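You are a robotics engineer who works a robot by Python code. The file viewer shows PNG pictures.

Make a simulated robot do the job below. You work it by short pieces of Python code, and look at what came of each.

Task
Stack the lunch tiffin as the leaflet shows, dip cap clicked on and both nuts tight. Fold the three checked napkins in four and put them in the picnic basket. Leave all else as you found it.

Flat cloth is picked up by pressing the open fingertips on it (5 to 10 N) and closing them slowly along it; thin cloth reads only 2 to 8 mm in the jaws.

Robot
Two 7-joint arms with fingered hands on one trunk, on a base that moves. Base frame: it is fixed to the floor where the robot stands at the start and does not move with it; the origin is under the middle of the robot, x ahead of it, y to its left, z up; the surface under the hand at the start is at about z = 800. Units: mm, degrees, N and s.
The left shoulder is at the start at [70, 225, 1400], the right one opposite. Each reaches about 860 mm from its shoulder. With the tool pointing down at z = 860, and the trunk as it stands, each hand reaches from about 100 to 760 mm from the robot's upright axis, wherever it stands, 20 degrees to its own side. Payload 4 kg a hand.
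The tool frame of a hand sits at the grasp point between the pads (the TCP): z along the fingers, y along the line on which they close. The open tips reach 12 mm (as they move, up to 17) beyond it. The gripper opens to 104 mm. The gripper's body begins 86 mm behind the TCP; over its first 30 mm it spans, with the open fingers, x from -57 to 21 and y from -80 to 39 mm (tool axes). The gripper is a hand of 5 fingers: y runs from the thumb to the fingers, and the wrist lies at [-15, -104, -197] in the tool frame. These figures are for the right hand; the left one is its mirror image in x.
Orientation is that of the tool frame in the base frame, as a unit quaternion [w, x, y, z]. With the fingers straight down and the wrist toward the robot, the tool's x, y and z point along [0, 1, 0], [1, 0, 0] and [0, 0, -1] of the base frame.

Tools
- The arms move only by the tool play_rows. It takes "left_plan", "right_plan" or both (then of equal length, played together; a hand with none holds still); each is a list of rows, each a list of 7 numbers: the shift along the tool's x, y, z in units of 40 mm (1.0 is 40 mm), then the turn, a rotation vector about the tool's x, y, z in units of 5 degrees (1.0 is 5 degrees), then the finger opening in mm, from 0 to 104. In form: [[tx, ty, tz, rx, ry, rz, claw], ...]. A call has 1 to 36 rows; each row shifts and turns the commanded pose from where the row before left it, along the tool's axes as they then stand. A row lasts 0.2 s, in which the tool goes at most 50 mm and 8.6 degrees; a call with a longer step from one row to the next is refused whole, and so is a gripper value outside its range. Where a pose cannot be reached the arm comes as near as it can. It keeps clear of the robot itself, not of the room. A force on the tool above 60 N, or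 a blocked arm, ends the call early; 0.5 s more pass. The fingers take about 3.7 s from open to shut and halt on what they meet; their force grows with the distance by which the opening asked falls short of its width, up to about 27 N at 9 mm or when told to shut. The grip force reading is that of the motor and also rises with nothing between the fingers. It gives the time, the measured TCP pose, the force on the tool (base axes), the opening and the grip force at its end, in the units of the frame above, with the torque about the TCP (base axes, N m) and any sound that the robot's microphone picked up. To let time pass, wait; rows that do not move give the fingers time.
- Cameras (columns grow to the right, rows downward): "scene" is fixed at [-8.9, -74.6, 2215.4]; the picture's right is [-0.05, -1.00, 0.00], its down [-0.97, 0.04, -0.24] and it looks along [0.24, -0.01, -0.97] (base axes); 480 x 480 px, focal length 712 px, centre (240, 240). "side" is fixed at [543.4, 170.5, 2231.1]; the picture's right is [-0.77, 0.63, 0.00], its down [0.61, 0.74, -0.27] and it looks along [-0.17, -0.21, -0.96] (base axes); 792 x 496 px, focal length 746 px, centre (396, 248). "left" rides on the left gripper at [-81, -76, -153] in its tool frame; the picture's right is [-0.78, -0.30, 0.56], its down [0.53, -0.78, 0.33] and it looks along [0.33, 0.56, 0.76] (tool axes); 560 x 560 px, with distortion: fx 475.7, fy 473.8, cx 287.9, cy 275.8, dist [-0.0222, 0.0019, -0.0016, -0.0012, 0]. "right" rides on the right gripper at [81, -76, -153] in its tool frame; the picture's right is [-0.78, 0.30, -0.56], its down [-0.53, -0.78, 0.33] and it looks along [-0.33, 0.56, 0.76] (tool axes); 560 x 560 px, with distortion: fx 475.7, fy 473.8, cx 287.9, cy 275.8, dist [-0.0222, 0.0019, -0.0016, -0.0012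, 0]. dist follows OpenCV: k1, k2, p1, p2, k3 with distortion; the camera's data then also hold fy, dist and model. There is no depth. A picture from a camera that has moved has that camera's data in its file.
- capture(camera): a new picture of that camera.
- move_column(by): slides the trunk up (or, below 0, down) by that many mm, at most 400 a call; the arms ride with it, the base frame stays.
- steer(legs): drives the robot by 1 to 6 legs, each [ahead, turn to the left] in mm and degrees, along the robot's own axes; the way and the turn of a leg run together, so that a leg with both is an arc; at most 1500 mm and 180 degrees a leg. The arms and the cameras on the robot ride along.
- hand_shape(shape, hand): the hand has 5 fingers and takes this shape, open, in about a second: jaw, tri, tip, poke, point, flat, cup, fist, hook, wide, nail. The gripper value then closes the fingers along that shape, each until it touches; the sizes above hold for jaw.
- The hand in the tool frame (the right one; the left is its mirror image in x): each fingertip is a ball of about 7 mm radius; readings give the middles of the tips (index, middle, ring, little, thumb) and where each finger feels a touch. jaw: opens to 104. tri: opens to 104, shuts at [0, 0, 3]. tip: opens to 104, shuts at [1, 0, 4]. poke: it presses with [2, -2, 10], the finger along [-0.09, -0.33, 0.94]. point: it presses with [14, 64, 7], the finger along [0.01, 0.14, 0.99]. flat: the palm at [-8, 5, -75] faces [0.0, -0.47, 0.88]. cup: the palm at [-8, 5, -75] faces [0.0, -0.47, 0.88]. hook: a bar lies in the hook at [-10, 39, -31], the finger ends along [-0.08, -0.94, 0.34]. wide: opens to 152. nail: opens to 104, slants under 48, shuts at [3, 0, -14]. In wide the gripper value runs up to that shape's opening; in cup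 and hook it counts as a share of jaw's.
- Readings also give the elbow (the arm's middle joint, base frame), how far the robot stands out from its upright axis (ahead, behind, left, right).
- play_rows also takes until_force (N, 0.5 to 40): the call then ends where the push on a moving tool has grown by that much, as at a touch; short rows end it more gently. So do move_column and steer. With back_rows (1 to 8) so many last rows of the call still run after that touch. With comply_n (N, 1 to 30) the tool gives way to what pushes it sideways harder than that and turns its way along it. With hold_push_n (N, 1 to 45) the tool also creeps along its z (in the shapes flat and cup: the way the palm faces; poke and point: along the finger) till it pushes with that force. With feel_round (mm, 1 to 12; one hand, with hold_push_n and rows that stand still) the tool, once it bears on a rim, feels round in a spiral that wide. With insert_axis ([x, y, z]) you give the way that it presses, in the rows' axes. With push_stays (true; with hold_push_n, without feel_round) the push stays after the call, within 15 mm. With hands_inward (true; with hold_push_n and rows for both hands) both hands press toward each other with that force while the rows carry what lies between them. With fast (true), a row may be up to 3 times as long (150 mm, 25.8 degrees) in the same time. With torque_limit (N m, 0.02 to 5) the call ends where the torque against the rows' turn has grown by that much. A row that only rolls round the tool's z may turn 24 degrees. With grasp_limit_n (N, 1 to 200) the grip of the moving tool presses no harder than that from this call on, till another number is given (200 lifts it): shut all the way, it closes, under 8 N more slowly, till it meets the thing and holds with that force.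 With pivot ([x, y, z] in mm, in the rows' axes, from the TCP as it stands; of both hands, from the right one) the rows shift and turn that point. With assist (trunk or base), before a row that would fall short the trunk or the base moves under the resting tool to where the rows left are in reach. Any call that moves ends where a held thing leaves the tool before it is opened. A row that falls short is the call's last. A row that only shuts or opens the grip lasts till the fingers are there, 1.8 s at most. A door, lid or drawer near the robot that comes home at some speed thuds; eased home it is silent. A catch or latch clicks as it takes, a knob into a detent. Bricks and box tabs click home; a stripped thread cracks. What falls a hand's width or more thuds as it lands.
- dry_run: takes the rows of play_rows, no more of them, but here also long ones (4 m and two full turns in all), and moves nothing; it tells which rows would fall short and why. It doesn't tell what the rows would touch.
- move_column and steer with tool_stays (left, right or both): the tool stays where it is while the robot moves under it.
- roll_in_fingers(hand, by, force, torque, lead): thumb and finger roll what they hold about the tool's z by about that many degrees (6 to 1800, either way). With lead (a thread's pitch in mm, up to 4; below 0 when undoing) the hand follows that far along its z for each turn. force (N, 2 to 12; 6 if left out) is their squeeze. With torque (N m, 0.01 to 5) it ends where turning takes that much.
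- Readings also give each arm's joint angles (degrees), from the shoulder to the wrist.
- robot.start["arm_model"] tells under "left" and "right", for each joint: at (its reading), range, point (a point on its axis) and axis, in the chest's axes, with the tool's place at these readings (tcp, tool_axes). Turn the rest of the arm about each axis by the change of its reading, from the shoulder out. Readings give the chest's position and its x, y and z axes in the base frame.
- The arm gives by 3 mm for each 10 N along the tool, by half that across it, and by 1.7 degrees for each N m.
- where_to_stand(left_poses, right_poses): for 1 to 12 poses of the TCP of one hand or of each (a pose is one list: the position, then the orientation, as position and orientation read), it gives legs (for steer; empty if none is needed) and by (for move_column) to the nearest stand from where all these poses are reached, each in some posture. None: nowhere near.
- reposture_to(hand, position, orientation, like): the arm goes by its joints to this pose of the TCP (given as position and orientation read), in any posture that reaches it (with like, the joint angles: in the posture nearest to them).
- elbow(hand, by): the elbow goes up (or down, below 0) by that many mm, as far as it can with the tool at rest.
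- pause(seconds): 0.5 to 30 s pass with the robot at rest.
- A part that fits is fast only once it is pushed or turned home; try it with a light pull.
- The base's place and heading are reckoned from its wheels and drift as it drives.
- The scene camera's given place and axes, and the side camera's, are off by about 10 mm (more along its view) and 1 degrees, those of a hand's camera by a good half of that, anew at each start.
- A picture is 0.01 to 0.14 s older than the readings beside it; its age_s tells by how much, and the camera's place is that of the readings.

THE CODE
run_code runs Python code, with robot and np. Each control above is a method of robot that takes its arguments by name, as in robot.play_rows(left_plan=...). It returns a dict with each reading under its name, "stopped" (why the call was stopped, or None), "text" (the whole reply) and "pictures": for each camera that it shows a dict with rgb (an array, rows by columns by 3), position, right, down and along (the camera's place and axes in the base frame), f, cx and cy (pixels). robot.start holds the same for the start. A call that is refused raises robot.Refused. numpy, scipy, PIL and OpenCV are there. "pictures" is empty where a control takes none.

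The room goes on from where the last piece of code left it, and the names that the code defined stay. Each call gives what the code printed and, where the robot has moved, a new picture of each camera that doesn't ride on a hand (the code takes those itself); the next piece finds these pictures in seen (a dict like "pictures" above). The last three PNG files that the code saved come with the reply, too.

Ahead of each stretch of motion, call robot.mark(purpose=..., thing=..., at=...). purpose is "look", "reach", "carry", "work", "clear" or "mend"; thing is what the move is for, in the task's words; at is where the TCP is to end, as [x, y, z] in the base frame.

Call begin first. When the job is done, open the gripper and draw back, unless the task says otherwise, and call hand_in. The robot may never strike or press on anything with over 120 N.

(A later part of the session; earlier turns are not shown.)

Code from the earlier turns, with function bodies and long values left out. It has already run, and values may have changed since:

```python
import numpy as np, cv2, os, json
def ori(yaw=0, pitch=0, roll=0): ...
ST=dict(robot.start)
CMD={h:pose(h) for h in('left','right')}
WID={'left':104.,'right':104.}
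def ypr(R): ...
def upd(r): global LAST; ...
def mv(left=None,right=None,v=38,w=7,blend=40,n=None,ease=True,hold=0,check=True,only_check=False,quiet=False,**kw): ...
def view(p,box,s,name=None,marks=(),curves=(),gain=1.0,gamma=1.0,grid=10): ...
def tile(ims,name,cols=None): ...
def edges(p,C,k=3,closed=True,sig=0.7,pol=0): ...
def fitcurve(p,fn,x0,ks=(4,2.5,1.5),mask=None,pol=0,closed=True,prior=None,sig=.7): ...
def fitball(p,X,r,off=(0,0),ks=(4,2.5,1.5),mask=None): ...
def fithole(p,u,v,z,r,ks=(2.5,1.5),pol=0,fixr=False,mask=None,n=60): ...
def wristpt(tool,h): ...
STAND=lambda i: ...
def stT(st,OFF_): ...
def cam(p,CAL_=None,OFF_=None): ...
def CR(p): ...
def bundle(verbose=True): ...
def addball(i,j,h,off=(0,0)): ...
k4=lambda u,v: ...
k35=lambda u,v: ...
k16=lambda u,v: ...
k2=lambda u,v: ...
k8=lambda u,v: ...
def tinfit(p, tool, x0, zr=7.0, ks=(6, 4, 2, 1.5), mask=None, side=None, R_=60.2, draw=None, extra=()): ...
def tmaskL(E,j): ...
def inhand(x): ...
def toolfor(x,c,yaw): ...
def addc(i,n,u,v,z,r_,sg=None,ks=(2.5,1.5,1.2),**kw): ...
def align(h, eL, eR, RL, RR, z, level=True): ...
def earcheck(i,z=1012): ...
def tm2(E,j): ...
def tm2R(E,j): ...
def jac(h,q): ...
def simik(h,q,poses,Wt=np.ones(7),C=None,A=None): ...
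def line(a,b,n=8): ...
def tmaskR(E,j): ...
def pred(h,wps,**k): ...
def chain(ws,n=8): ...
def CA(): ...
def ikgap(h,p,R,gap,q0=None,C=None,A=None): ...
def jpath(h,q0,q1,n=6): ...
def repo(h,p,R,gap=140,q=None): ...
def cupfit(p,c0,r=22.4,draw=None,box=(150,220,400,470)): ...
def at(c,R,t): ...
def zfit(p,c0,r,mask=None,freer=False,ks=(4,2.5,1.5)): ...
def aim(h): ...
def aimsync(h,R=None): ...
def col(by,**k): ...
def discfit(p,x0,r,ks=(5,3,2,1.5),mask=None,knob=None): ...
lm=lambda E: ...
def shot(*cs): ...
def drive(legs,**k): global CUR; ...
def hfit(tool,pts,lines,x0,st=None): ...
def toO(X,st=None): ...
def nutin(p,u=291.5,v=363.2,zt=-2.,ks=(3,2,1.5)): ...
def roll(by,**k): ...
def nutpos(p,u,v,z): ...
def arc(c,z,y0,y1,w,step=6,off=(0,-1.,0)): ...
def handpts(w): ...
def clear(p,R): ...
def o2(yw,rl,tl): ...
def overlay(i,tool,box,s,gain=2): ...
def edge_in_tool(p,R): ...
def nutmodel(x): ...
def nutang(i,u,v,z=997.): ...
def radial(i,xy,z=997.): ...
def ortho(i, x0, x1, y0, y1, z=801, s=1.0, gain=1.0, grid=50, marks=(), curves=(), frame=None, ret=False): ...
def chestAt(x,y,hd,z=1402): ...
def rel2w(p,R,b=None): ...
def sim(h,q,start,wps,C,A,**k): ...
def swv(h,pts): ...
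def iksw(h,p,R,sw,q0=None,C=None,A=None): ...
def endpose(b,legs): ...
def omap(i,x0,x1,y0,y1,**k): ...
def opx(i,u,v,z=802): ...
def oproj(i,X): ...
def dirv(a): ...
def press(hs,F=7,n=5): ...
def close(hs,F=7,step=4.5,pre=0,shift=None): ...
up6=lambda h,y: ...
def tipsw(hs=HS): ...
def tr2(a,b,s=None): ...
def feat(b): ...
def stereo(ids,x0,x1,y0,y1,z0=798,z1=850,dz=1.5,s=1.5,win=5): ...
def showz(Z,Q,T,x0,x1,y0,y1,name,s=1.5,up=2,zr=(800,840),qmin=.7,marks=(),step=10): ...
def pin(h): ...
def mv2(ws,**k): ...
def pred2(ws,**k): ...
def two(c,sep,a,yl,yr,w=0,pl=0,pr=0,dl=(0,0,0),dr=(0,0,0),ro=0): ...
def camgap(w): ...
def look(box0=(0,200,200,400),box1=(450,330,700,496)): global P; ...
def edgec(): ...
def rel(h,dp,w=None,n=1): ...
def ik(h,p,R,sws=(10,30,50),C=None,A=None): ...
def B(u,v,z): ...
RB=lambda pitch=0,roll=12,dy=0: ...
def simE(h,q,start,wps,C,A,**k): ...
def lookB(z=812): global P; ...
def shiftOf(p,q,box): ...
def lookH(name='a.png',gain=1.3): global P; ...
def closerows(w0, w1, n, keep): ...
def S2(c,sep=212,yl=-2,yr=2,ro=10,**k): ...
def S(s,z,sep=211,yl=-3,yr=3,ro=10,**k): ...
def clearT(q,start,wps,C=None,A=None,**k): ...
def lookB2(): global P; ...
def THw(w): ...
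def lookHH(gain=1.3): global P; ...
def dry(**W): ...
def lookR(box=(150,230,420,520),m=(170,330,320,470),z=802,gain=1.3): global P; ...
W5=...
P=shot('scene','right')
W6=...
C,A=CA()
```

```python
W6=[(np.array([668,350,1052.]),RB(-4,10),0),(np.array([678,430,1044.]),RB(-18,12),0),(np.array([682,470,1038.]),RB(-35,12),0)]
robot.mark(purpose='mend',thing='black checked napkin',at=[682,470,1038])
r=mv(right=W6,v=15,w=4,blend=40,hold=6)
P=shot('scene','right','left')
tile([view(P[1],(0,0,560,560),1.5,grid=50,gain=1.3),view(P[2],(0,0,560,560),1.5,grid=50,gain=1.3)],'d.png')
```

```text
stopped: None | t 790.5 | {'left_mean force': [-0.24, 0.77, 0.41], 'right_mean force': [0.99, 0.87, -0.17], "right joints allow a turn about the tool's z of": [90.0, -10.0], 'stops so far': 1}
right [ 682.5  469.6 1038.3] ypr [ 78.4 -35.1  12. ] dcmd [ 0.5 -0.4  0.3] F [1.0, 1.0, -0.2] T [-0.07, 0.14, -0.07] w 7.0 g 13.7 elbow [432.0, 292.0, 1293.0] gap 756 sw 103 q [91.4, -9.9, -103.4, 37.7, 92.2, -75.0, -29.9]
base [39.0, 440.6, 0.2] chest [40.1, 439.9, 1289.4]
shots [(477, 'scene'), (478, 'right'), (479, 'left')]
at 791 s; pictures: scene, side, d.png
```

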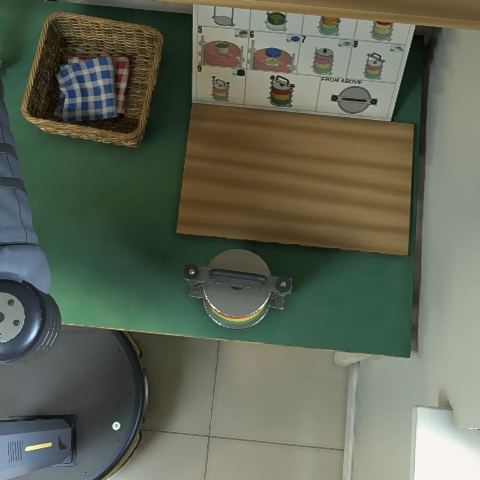

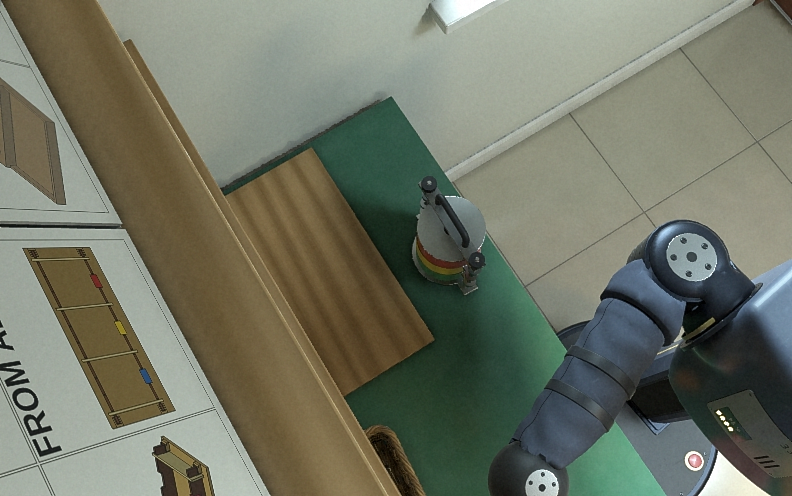

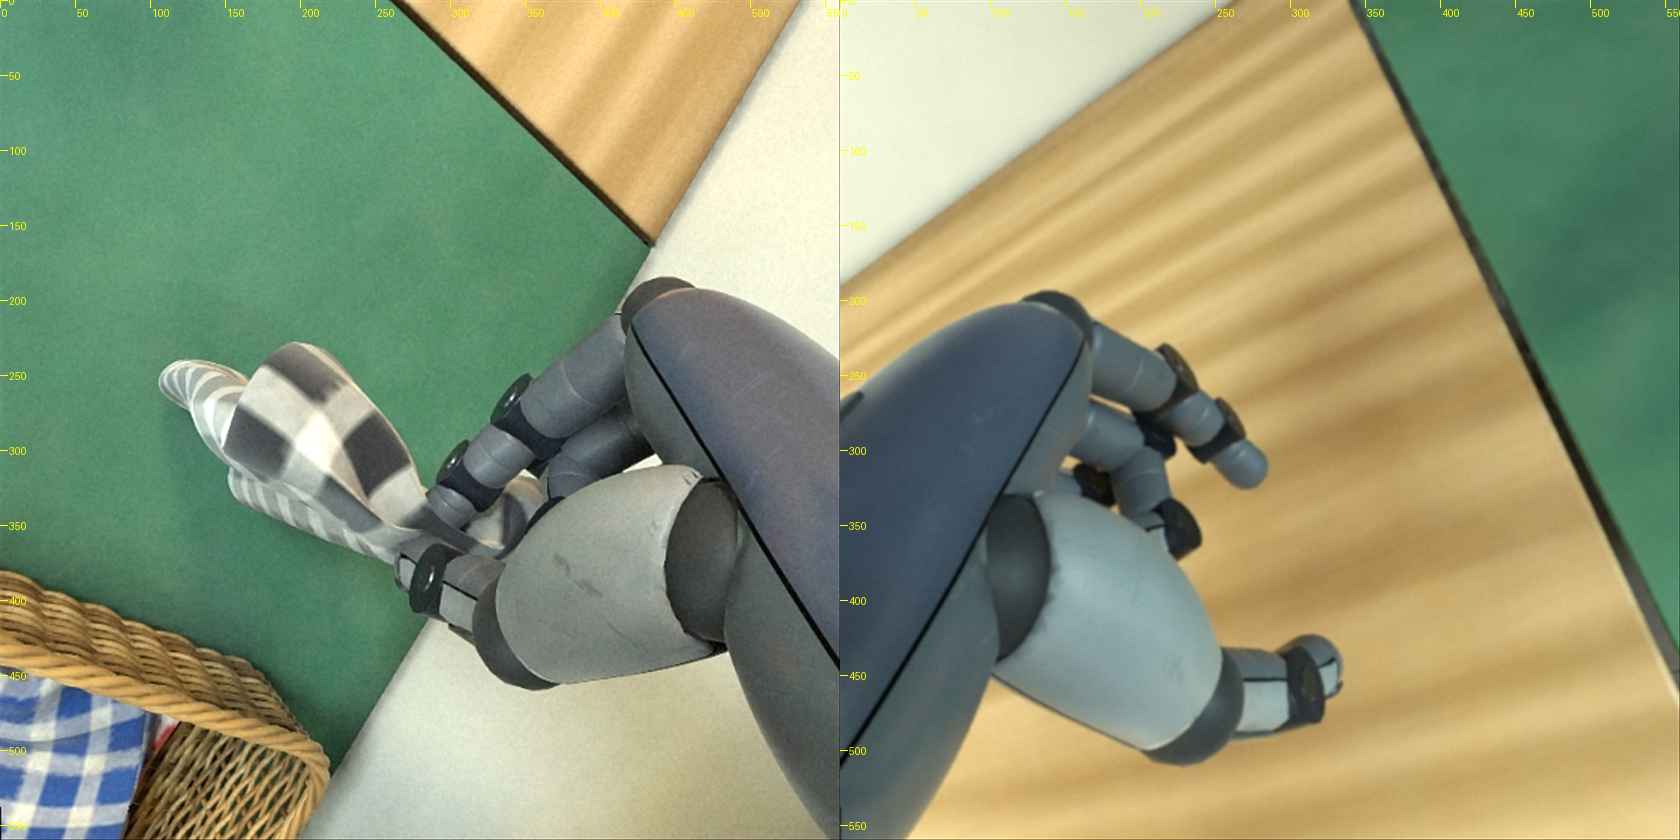

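```python
pp=P[1]
vs=[[toO_ for toO_ in ()]] if False else []
tile([view(pp,(90,210,330,410),4.2,grid=20,gain=1.3),omap(pp,600,760,390,550,z=825,s=5,grid=10,gain=1.3)],'d.png')
```

```text
at 791 s; pictures: none, as the robot has not moved
```

```python
tile([view(pp,(90,210,330,410),3.6,grid=20,gain=1.3),omap(pp,600,760,390,550,z=825,s=4.5,grid=10,gain=1.3)],'e.png')
```

```text
at 791 s; pictures: e.png
```

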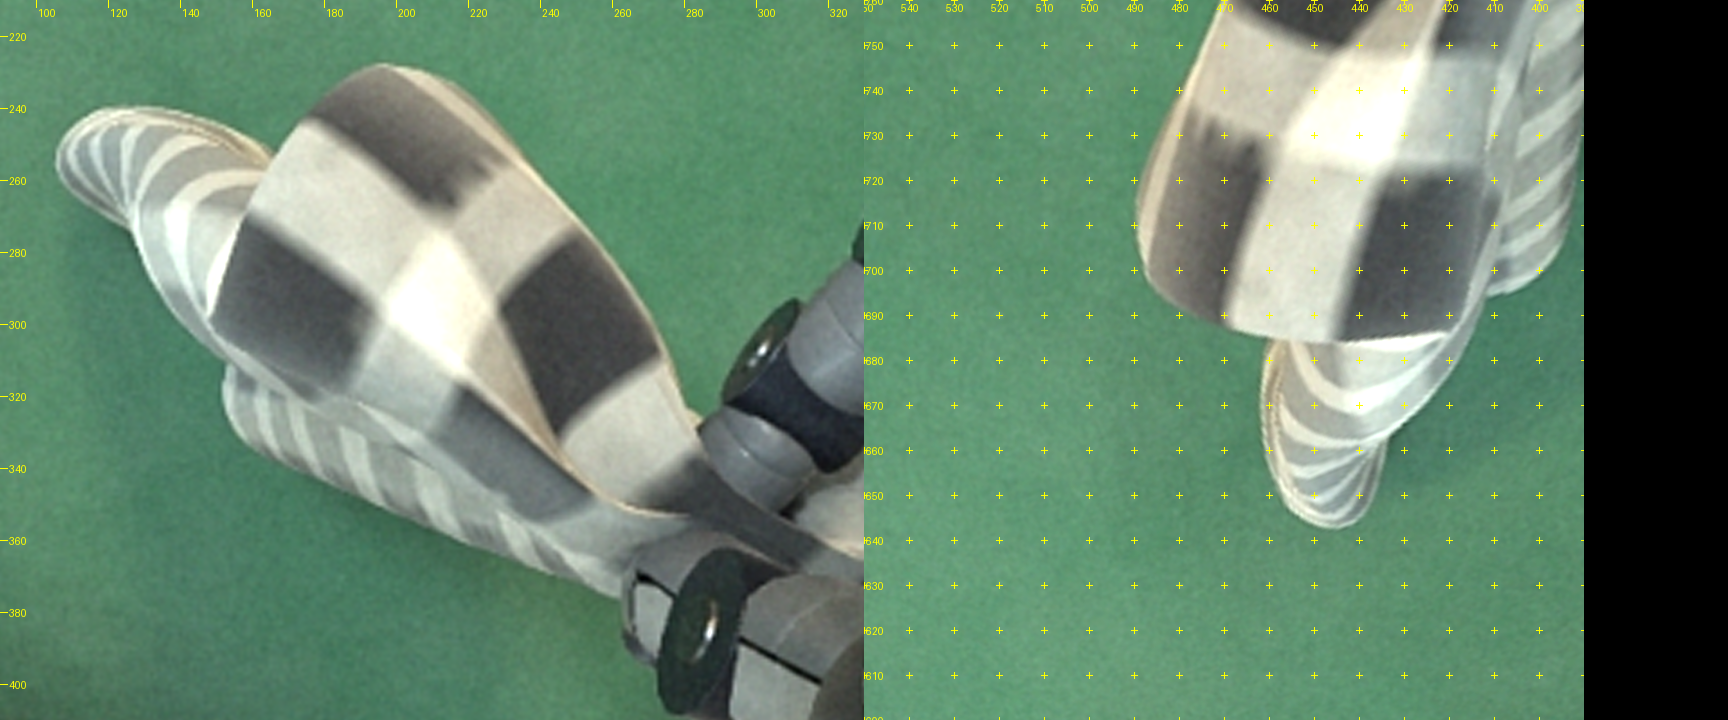

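```python
W7=[(B(2,200,1032),RB(-35,12),0),(B(2,110,995),RB(-32,10),0),(B(2,10,928),RB(-18,8),0)]
robot.mark(purpose='carry',thing='black checked napkin',at=B(2,10,928).tolist())
r=mv(right=W7,v=14,w=3,blend=40,hold=2)
lookB(826)
```

```text
stopped: None | t 795.7 | {'left_mean force': [-1.58, 0.19, 0.73], 'right_mean force': [-0.28, 2.61, 0.13], "right joints allow a turn about the tool's z of": [220.0, -70.0], 'stops so far': 1}
right [647.6 203.8 927.3] ypr [ 78.5 -17.9   7.6] dcmd [-0.4 -0.6 -0.7] F [-0.3, 2.7, 0.4] T [-0.37, 0.02, 0.05] w 7.0 g 13.9 elbow [366.0, 15.0, 1221.0] gap 473 sw 92 q [75.3, 40.8, -91.1, 73.8, 91.5, -58.0, -49.1]
base [39.0, 440.6, 0.2] chest [39.9, 439.4, 1288.0]
shots [(480, 'scene'), (481, 'right')]
at 796 s; pictures: scene, side, a.png, b.png
```

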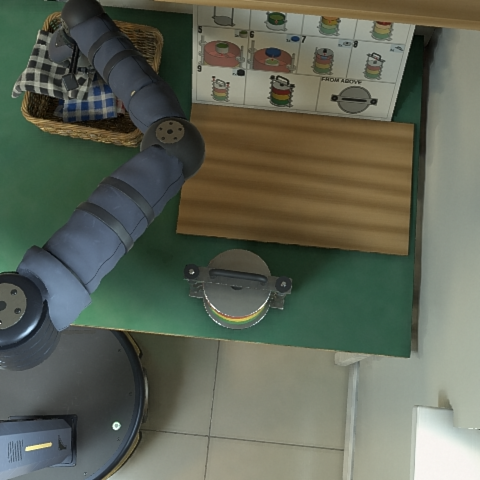

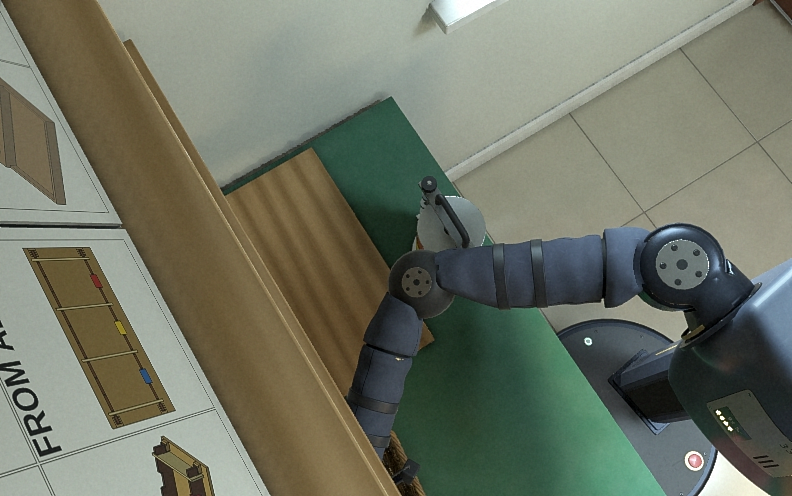

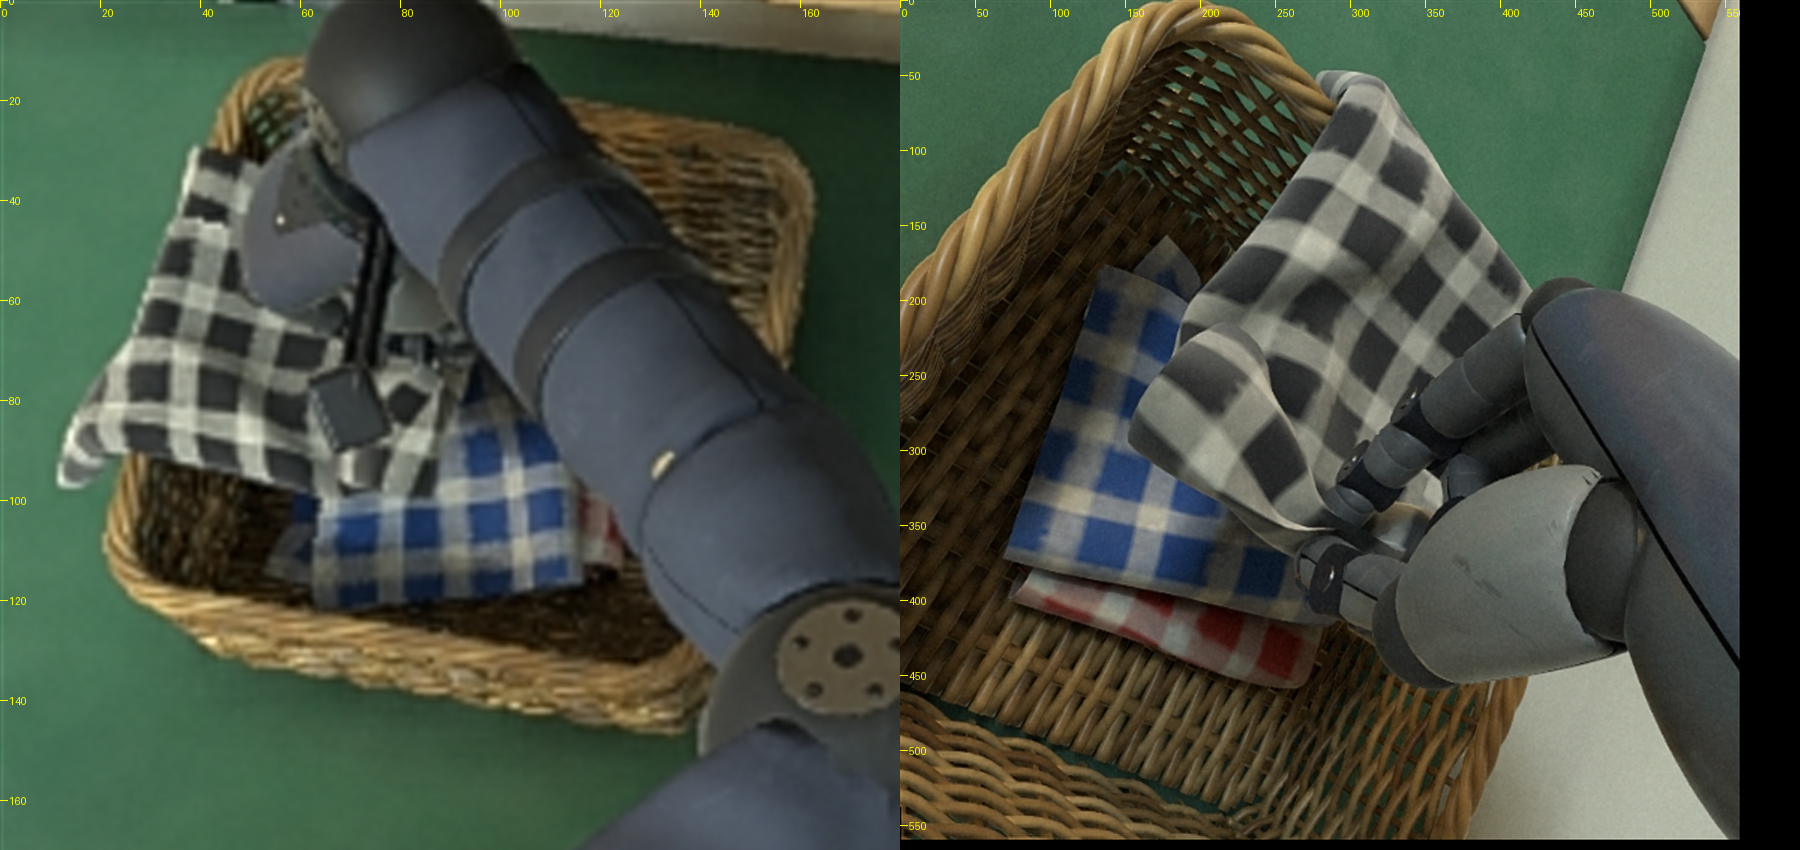

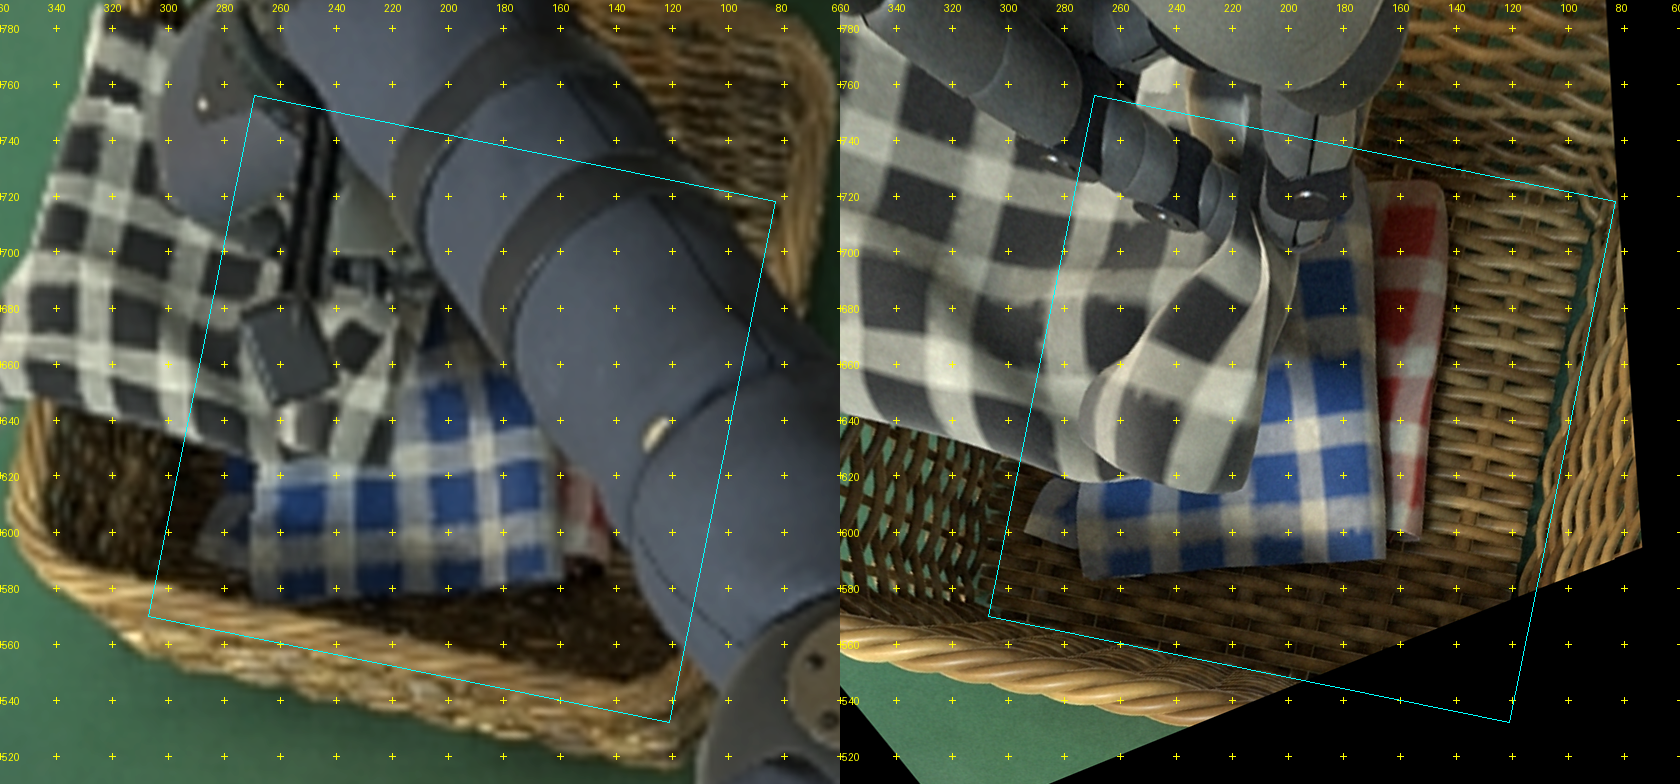

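```python
robot.mark(purpose='carry',thing='black checked napkin',at=B(8,-84,926).tolist())
r=mv(right=[(B(8,-84,926),RB(-8,8),0)],v=8,hold=4)
lookB(830)
```

```text
stopped: None | t 799.4 | {'left_mean force': [-1.94, -0.24, 0.64], 'right_mean force': [1.28, 1.98, -1.12], "right joints allow a turn about the tool's z of": [230.0, -110.0], 'stops so far': 1}
right [635.5 110.6 925.7] ypr [78.4 -8.   7.9] dcmd [ 0.4 -0.5 -0.3] F [1.3, 2.1, -1.3] T [-0.28, 0.13, 0.09] w 7.0 g 14.2 elbow [315.0, -34.0, 1213.0] gap 418 sw 91 q [68.9, 52.4, -83.3, 69.6, 107.1, -57.3, -73.2]
base [39.0, 440.6, 0.2] chest [40.0, 439.5, 1289.3]
shots [(482, 'scene'), (483, 'right')]
at 799 s; pictures: scene, side, a.png, b.png
```

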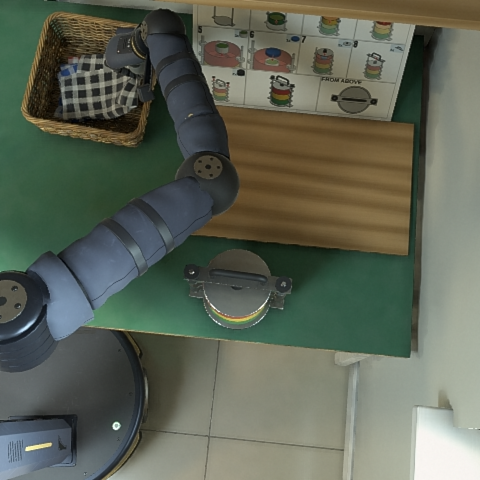

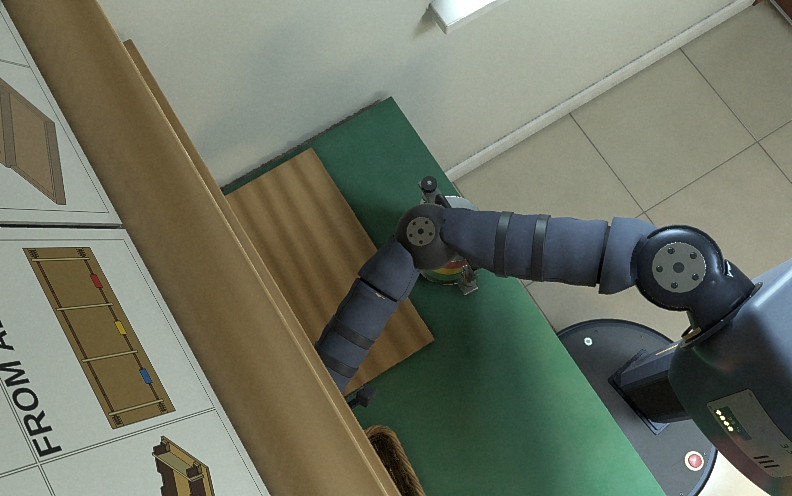

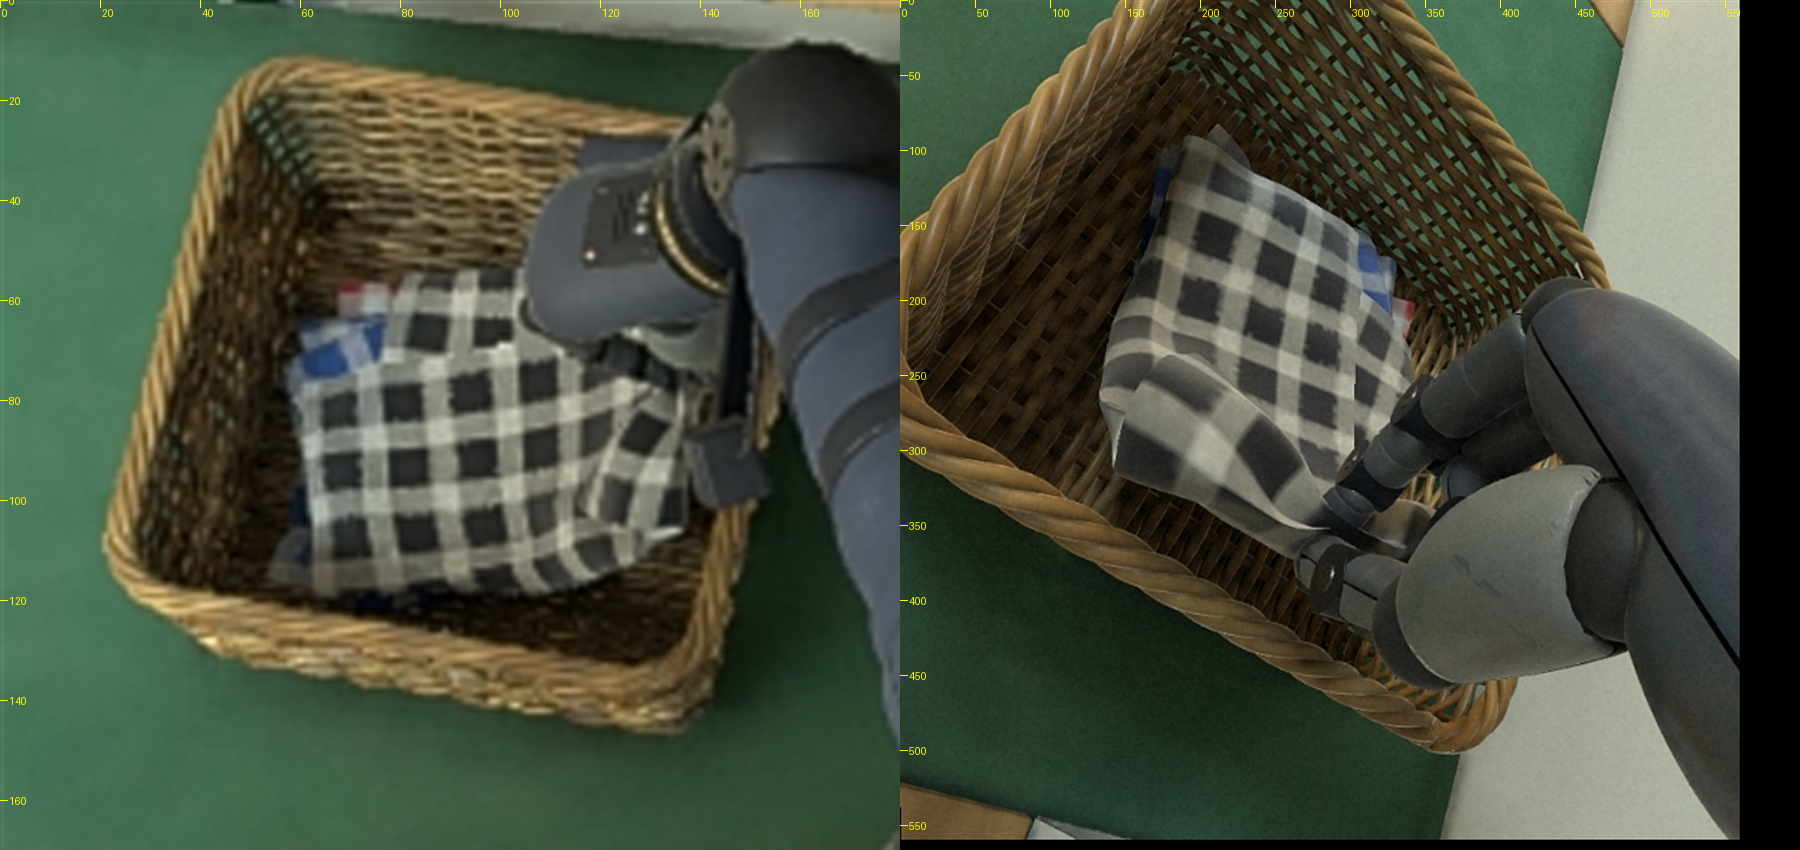

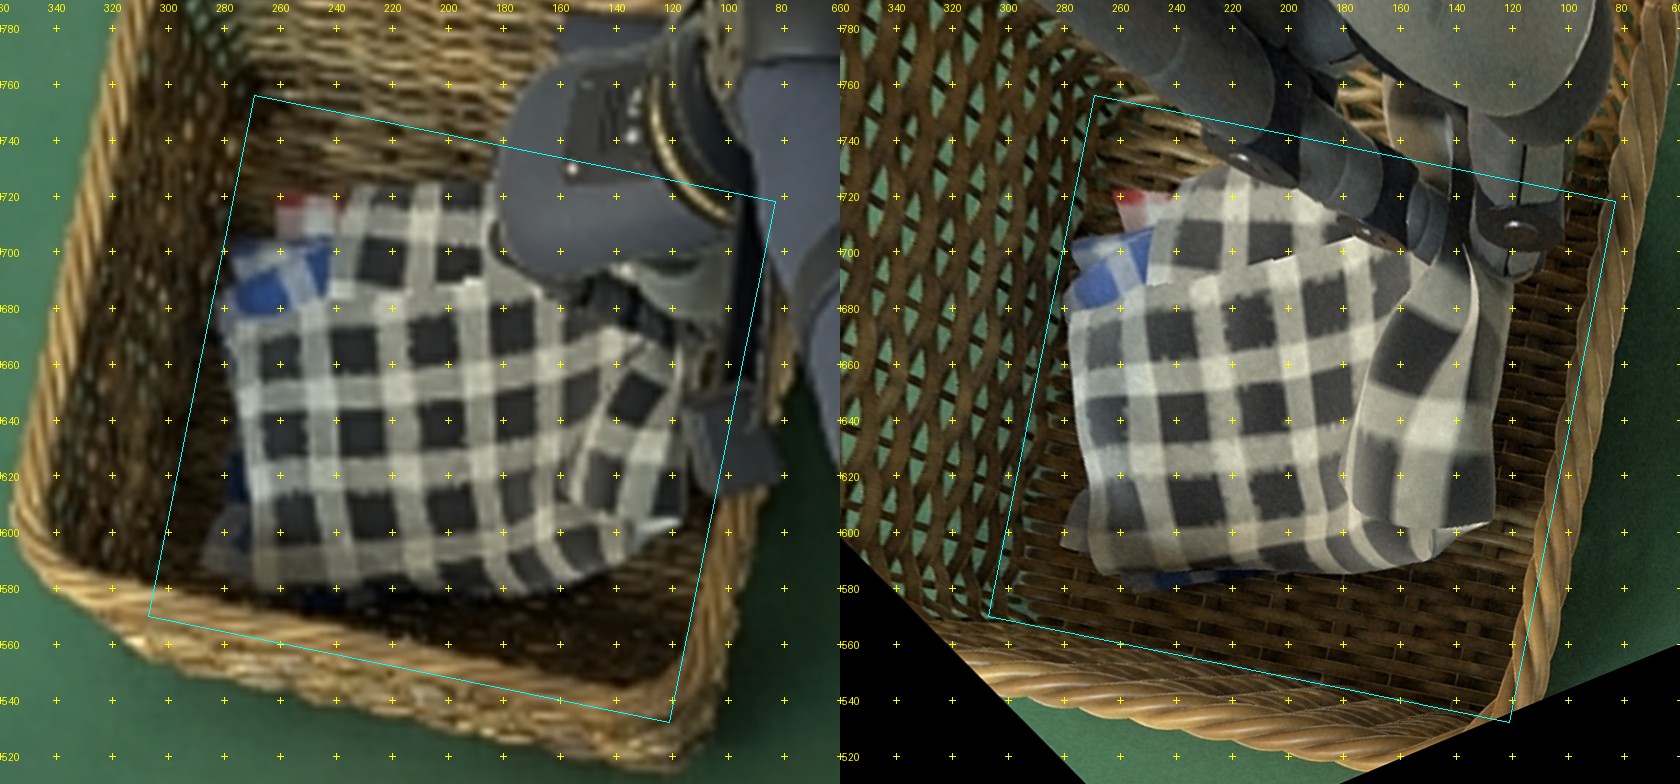

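```python
RQ=lambda p=0,r=6,y=84: ori(y,p,r)
W8=[(np.array([638,165,992.]),RB(-2,8),0),(np.array([640,235,1050.]),RB(2,8),0),(np.array([560,300,1054.]),RQ(6,8,80),0),(np.array([462,340,1044.]),RQ(8,6),0)]
W9=[(np.array([460,385,1000.]),RQ(8,4),0),(np.array([460,470,915.]),RQ(8,2,88),0),(np.array([460,545,850.]),RQ(5,0,88),0),(np.array([460,600,822.]),RQ(0,0,88),0)]
C,A=CA()
q,st=simE('right',ST['right_joint angles'],CMD['right'],W8,C,A,v=18)
simE('right',q,st,W9,C,A,v=14)
dry(right=W8+W9)
```

```text
right margin [ 92.  74.  62.  21.  55.  56. 100.] elbows [[314.0, -35.0, 1215.0], [316.0, -37.0, 1226.0], [322.0, -34.0, 1236.0], [330.0, -28.0, 1244.0], [322.0, -36.0, 1246.0], [311.0, -45.0, 1246.0], [299.0, -53.0, 1245.0], [291.0, -58.0, 1243.0]] [ 290.  -59. 1243.]
right margin [ 96.  27.  49.  21.  71.  71. 144.] elbows [[294.0, -56.0, 1240.0], [315.0, -37.0, 1225.0], [335.0, -14.0, 1207.0], [351.0, 12.0, 1189.0], [364.0, 40.0, 1170.0], [375.0, 71.0, 1153.0], [383.0, 106.0, 1137.0], [388.0, 146.0, 1124.0], [391.0, 193.0, 1116.0]] [ 391.  211. 1114.]
every row is in reach
at 799 s; pictures: scene, side
```

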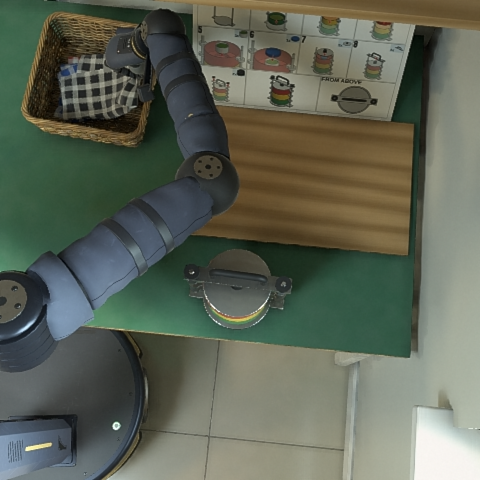

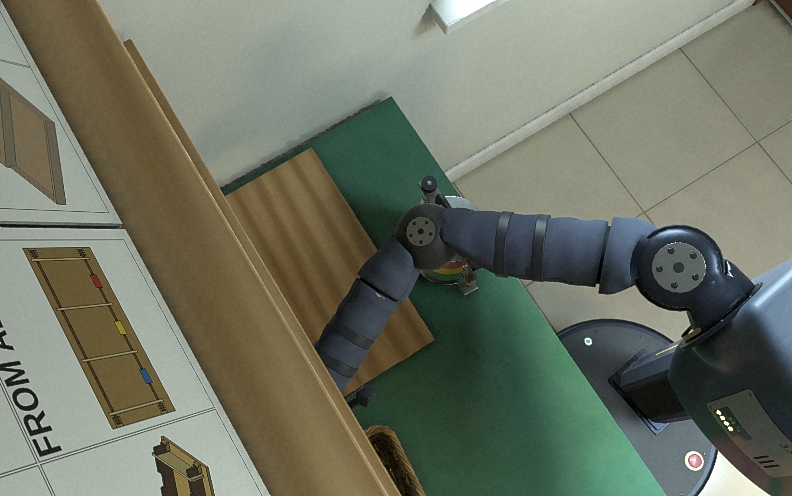

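```python
W8=[(np.array([638,165,992.]),RB(-2,8),0),(np.array([645,240,1050.]),RB(2,8),0),(np.array([635,380,1052.]),RB(5,8),0),(np.array([590,480,1046.]),RQ(8,8,80),0),(np.array([505,450,1044.]),RQ(8,6,84),0),(np.array([462,350,1040.]),RQ(8,4,86),0)]
robot.mark(purpose='mend',thing='black checked napkin',at=[462,350,1040])
r=mv(right=W8,v=20,blend=50,hold=5)
P=shot('scene','side','right')
tile([view(P[0],(0,100,130,260),4.5,grid=20,gain=1.2),view(P[2],(0,160,400,560),1.9,grid=20,gain=1.3)],'d.png')
```

```text
stopped: None | t 807.0 | {'left_mean force': [-2.02, 0.2, 0.76], 'right_mean force': [0.87, 1.72, -1.84], "right joints allow a turn about the tool's z of": [160.0, -170.0], 'stops so far': 1}
right [ 462.7  349.8 1040.6] ypr [85.9  8.2  3.8] dcmd [ 0.7 -0.2  0.6] F [0.8, 1.7, -1.8] T [-0.03, 0.14, 0.02] w 7.0 g 14.1 elbow [302.0, -51.0, 1242.0] gap 399 sw 88 q [76.1, 57.1, -86.4, 120.7, 97.7, -44.6, -31.8]
base [39.0, 440.6, 0.2] chest [40.0, 439.7, 1288.1]
shots [(484, 'scene'), (485, 'side'), (486, 'right')]
at 807 s; pictures: scene, side, d.png
```

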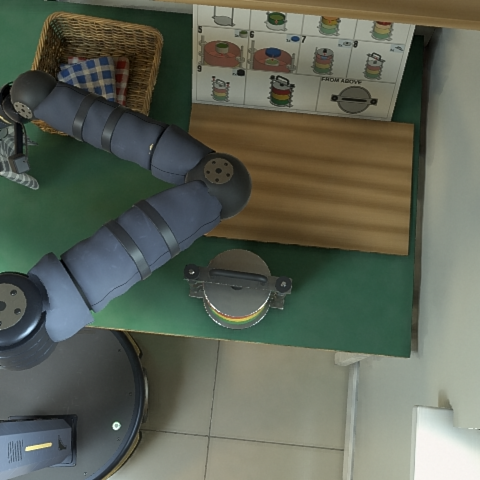

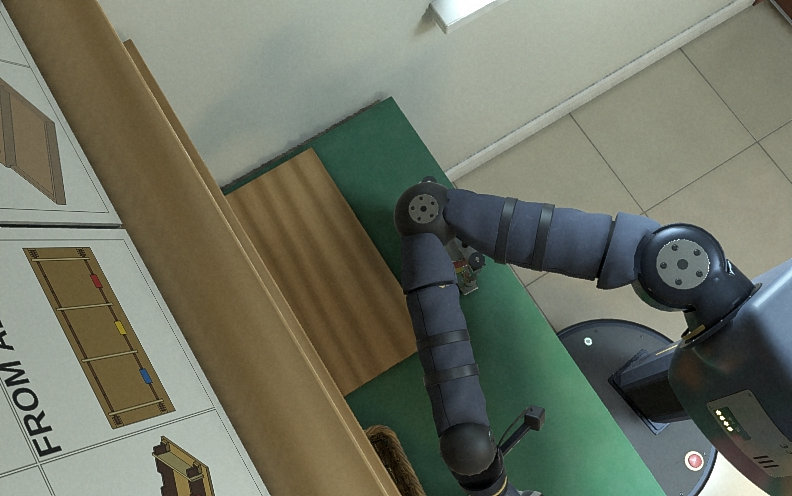

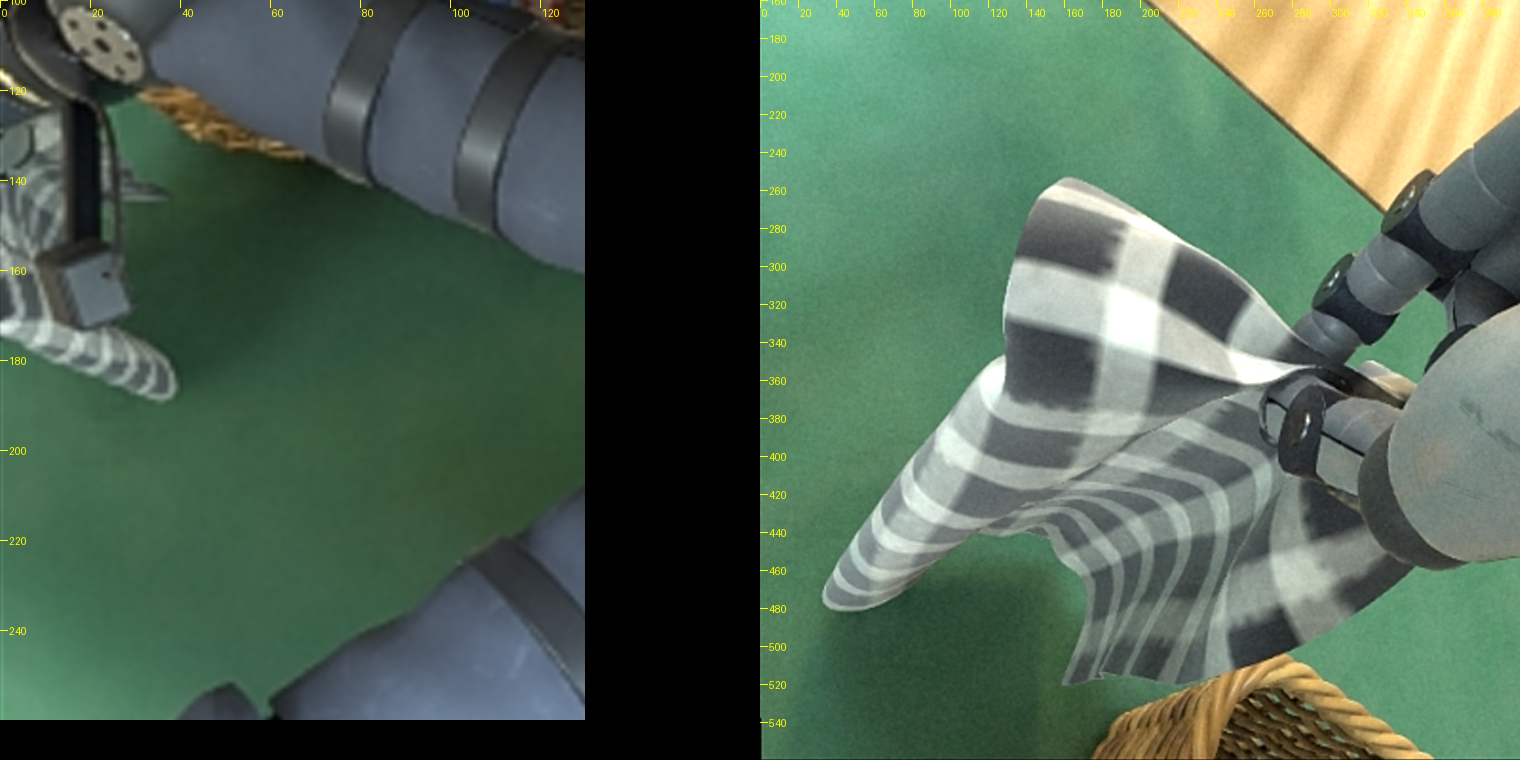

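```python
W9=[(np.array([460,390,1002.]),RQ(8,3,87),0),(np.array([460,470,918.]),RQ(8,2,88),0),(np.array([460,545,852.]),RQ(5,0,88),0),(np.array([460,598,824.]),RQ(0,0,88),0)]
robot.mark(purpose='mend',thing='black checked napkin',at=[460,598,824])
r=mv(right=W9,v=14,blend=40,hold=2)
P=shot('scene','right')
tile([view(P[0],(0,100,130,260),4.5,grid=20,gain=1.2),view(P[1],(0,160,400,560),1.9,grid=20,gain=1.3)],'d.png')
```

```text
stopped: None | t 812.8 | {'left_mean force': [-2.02, 1.2, 0.49], 'right_mean force': [-0.23, 0.02, -0.02], "right joints allow a turn about the tool's z of": [100.0, -60.0], 'stops so far': 1}
right [460.6 598.  825.4] ypr [88.1  0.1 -0.2] dcmd [0.6 0.  1.4] F [-0.2, 0.0, 0.1] T [0.03, 0.04, -0.04] w 7.0 g 14.3 elbow [396.0, 208.0, 1121.0] gap 668 sw 80 q [60.1, 4.7, -99.1, 76.3, 72.5, -36.9, -15.6]
base [39.0, 440.6, 0.2] chest [40.0, 439.9, 1288.9]
shots [(487, 'scene'), (488, 'right')]
at 813 s; pictures: scene, side, d.png
```

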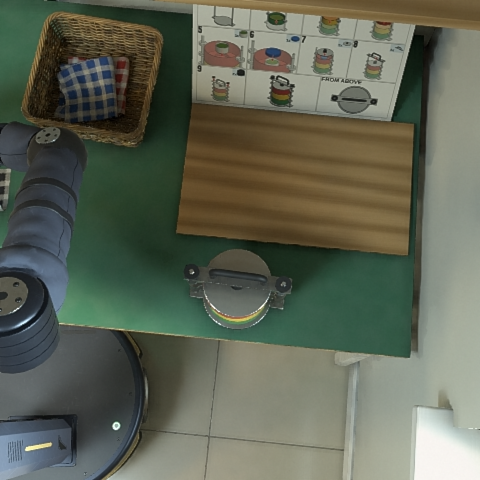

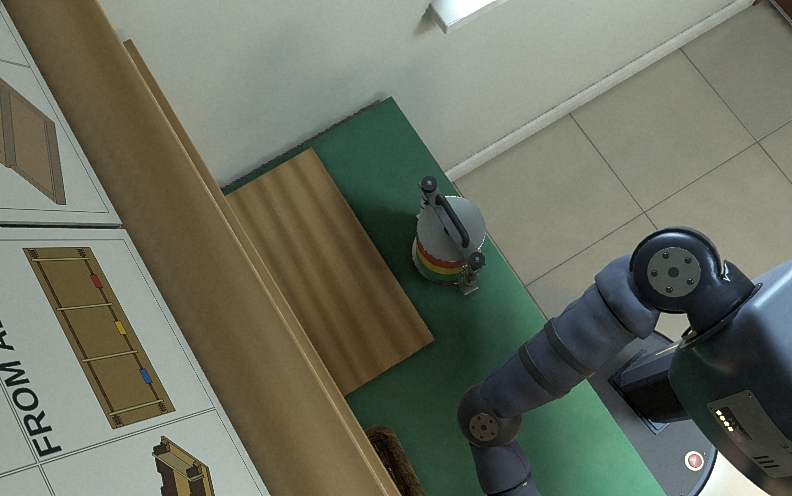

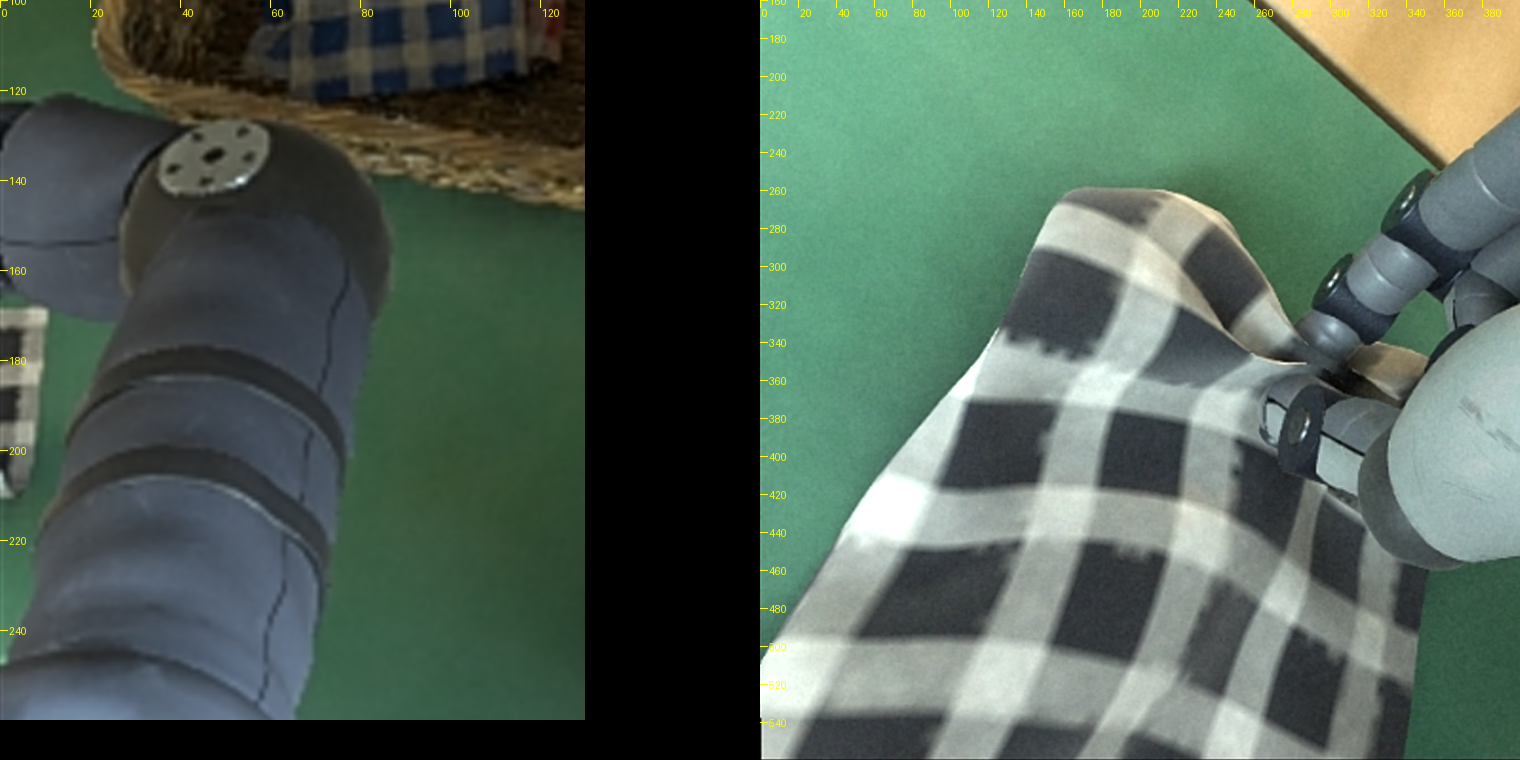

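```python
Rq3=ori(88,1,0)
robot.mark(purpose='mend',thing='black checked napkin',at=[460,582,814])
r=mv(right=[(at([460,594,811],Rq3,THw(0)),Rq3,0)],v=5,quiet=True)
prev=CMD['right'][0].copy();rows=[]
for w in (12,14,18,22,26,30,34,38,38):
    p=at([460,594-w*0.8,810.5],Rq3,THw(w)) if w>12 else at([460,590,810.7],Rq3,THw(6))
    v=Rq3.T@(p-prev)/40;prev=p;rows.append([*map(float,v),0,0,0,float(w)])
r=upd(robot.play_rows(right_plan=rows,grasp_limit_n=200));WID['right']=38;CMD['right']=(prev,Rq3)
RL=ori(-3,-6,10);RR=ori(-1,-6,-8)
robot.mark(purpose='reach',thing='black checked napkin',at=[455,405,865])
r=mv(right=[(prev+[0,2,40],Rq3,40),(np.array([455,500,885.]),ori(45,-3,-3),42),(np.array([455,405,865.]),RR,46)],
     left=[(CMD['left'][0]+[0,-5,0],CMD['left'][1],46),(np.array([455,730,900.]),ori(0,-3,8),46),(np.array([465,630,865.]),RL,46)],v=24,w=5.5,blend=25,hold=2)
tipsw();lookHH()
tile([omap(p,370,560,360,690,z=803,s=2.6,grid=20,gain=1.3) for p in P],'b.png')
```

```text
stopped: None | t 819.9 | {'left_mean force': [-2.71, 0.12, 1.2], 'right_mean force': [-1.01, 0.96, -1.32], "left joints allow a turn about the tool's z of": [220.0, -120.0], "right joints allow a turn about the tool's z of": [90.0, -70.0], 'stops so far': 1}
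left [464.6 629.8 864.3] ypr [-2.9 -6.3  9.8] dcmd [-0.4 -0.2 -0.7] F [-2.4, 0.1, 1.2] T [0.08, -0.35, 0.06] w 46.2 g 0.1 elbow [184.0, 920.0, 1092.0] gap 1345 sw 69 q [17.5, 53.1, -48.8, 120.1, 27.4, -61.5, 57.4]
right [454.9 404.4 865.8] ypr [-1.  -6.2 -8.1] dcmd [-0.1 -0.6  0.8] F [-1.2, 1.1, -1.3] T [-0.1, -0.14, -0.12] w 44.6 g 0.2 elbow [304.0, 58.0, 1071.0] gap 507 sw 62 q [40.9, 31.8, -79.8, 116.5, 16.1, -80.6, 85.3]
base [39.0, 440.6, 0.2] chest [40.0, 439.7, 1288.2]
left tips [[493.8, 627.5, 856.6], [433.2, 631.6, 864.9]] tool [[0.5, 29.9, 4.4], [0.1, -31.3, 2.9]] T tool [-0.35, 0.1, -0.01]
right tips [[484.1, 404.9, 858.8], [423.5, 404.6, 866.3]] tool [[0.0, 29.8, 3.8], [-0.3, -31.3, 2.9]] T tool [-0.16, -0.09, 0.11]
shots [(489, 'left'), (490, 'right')]
at 820 s; pictures: scene, side, a.png, b.png
```

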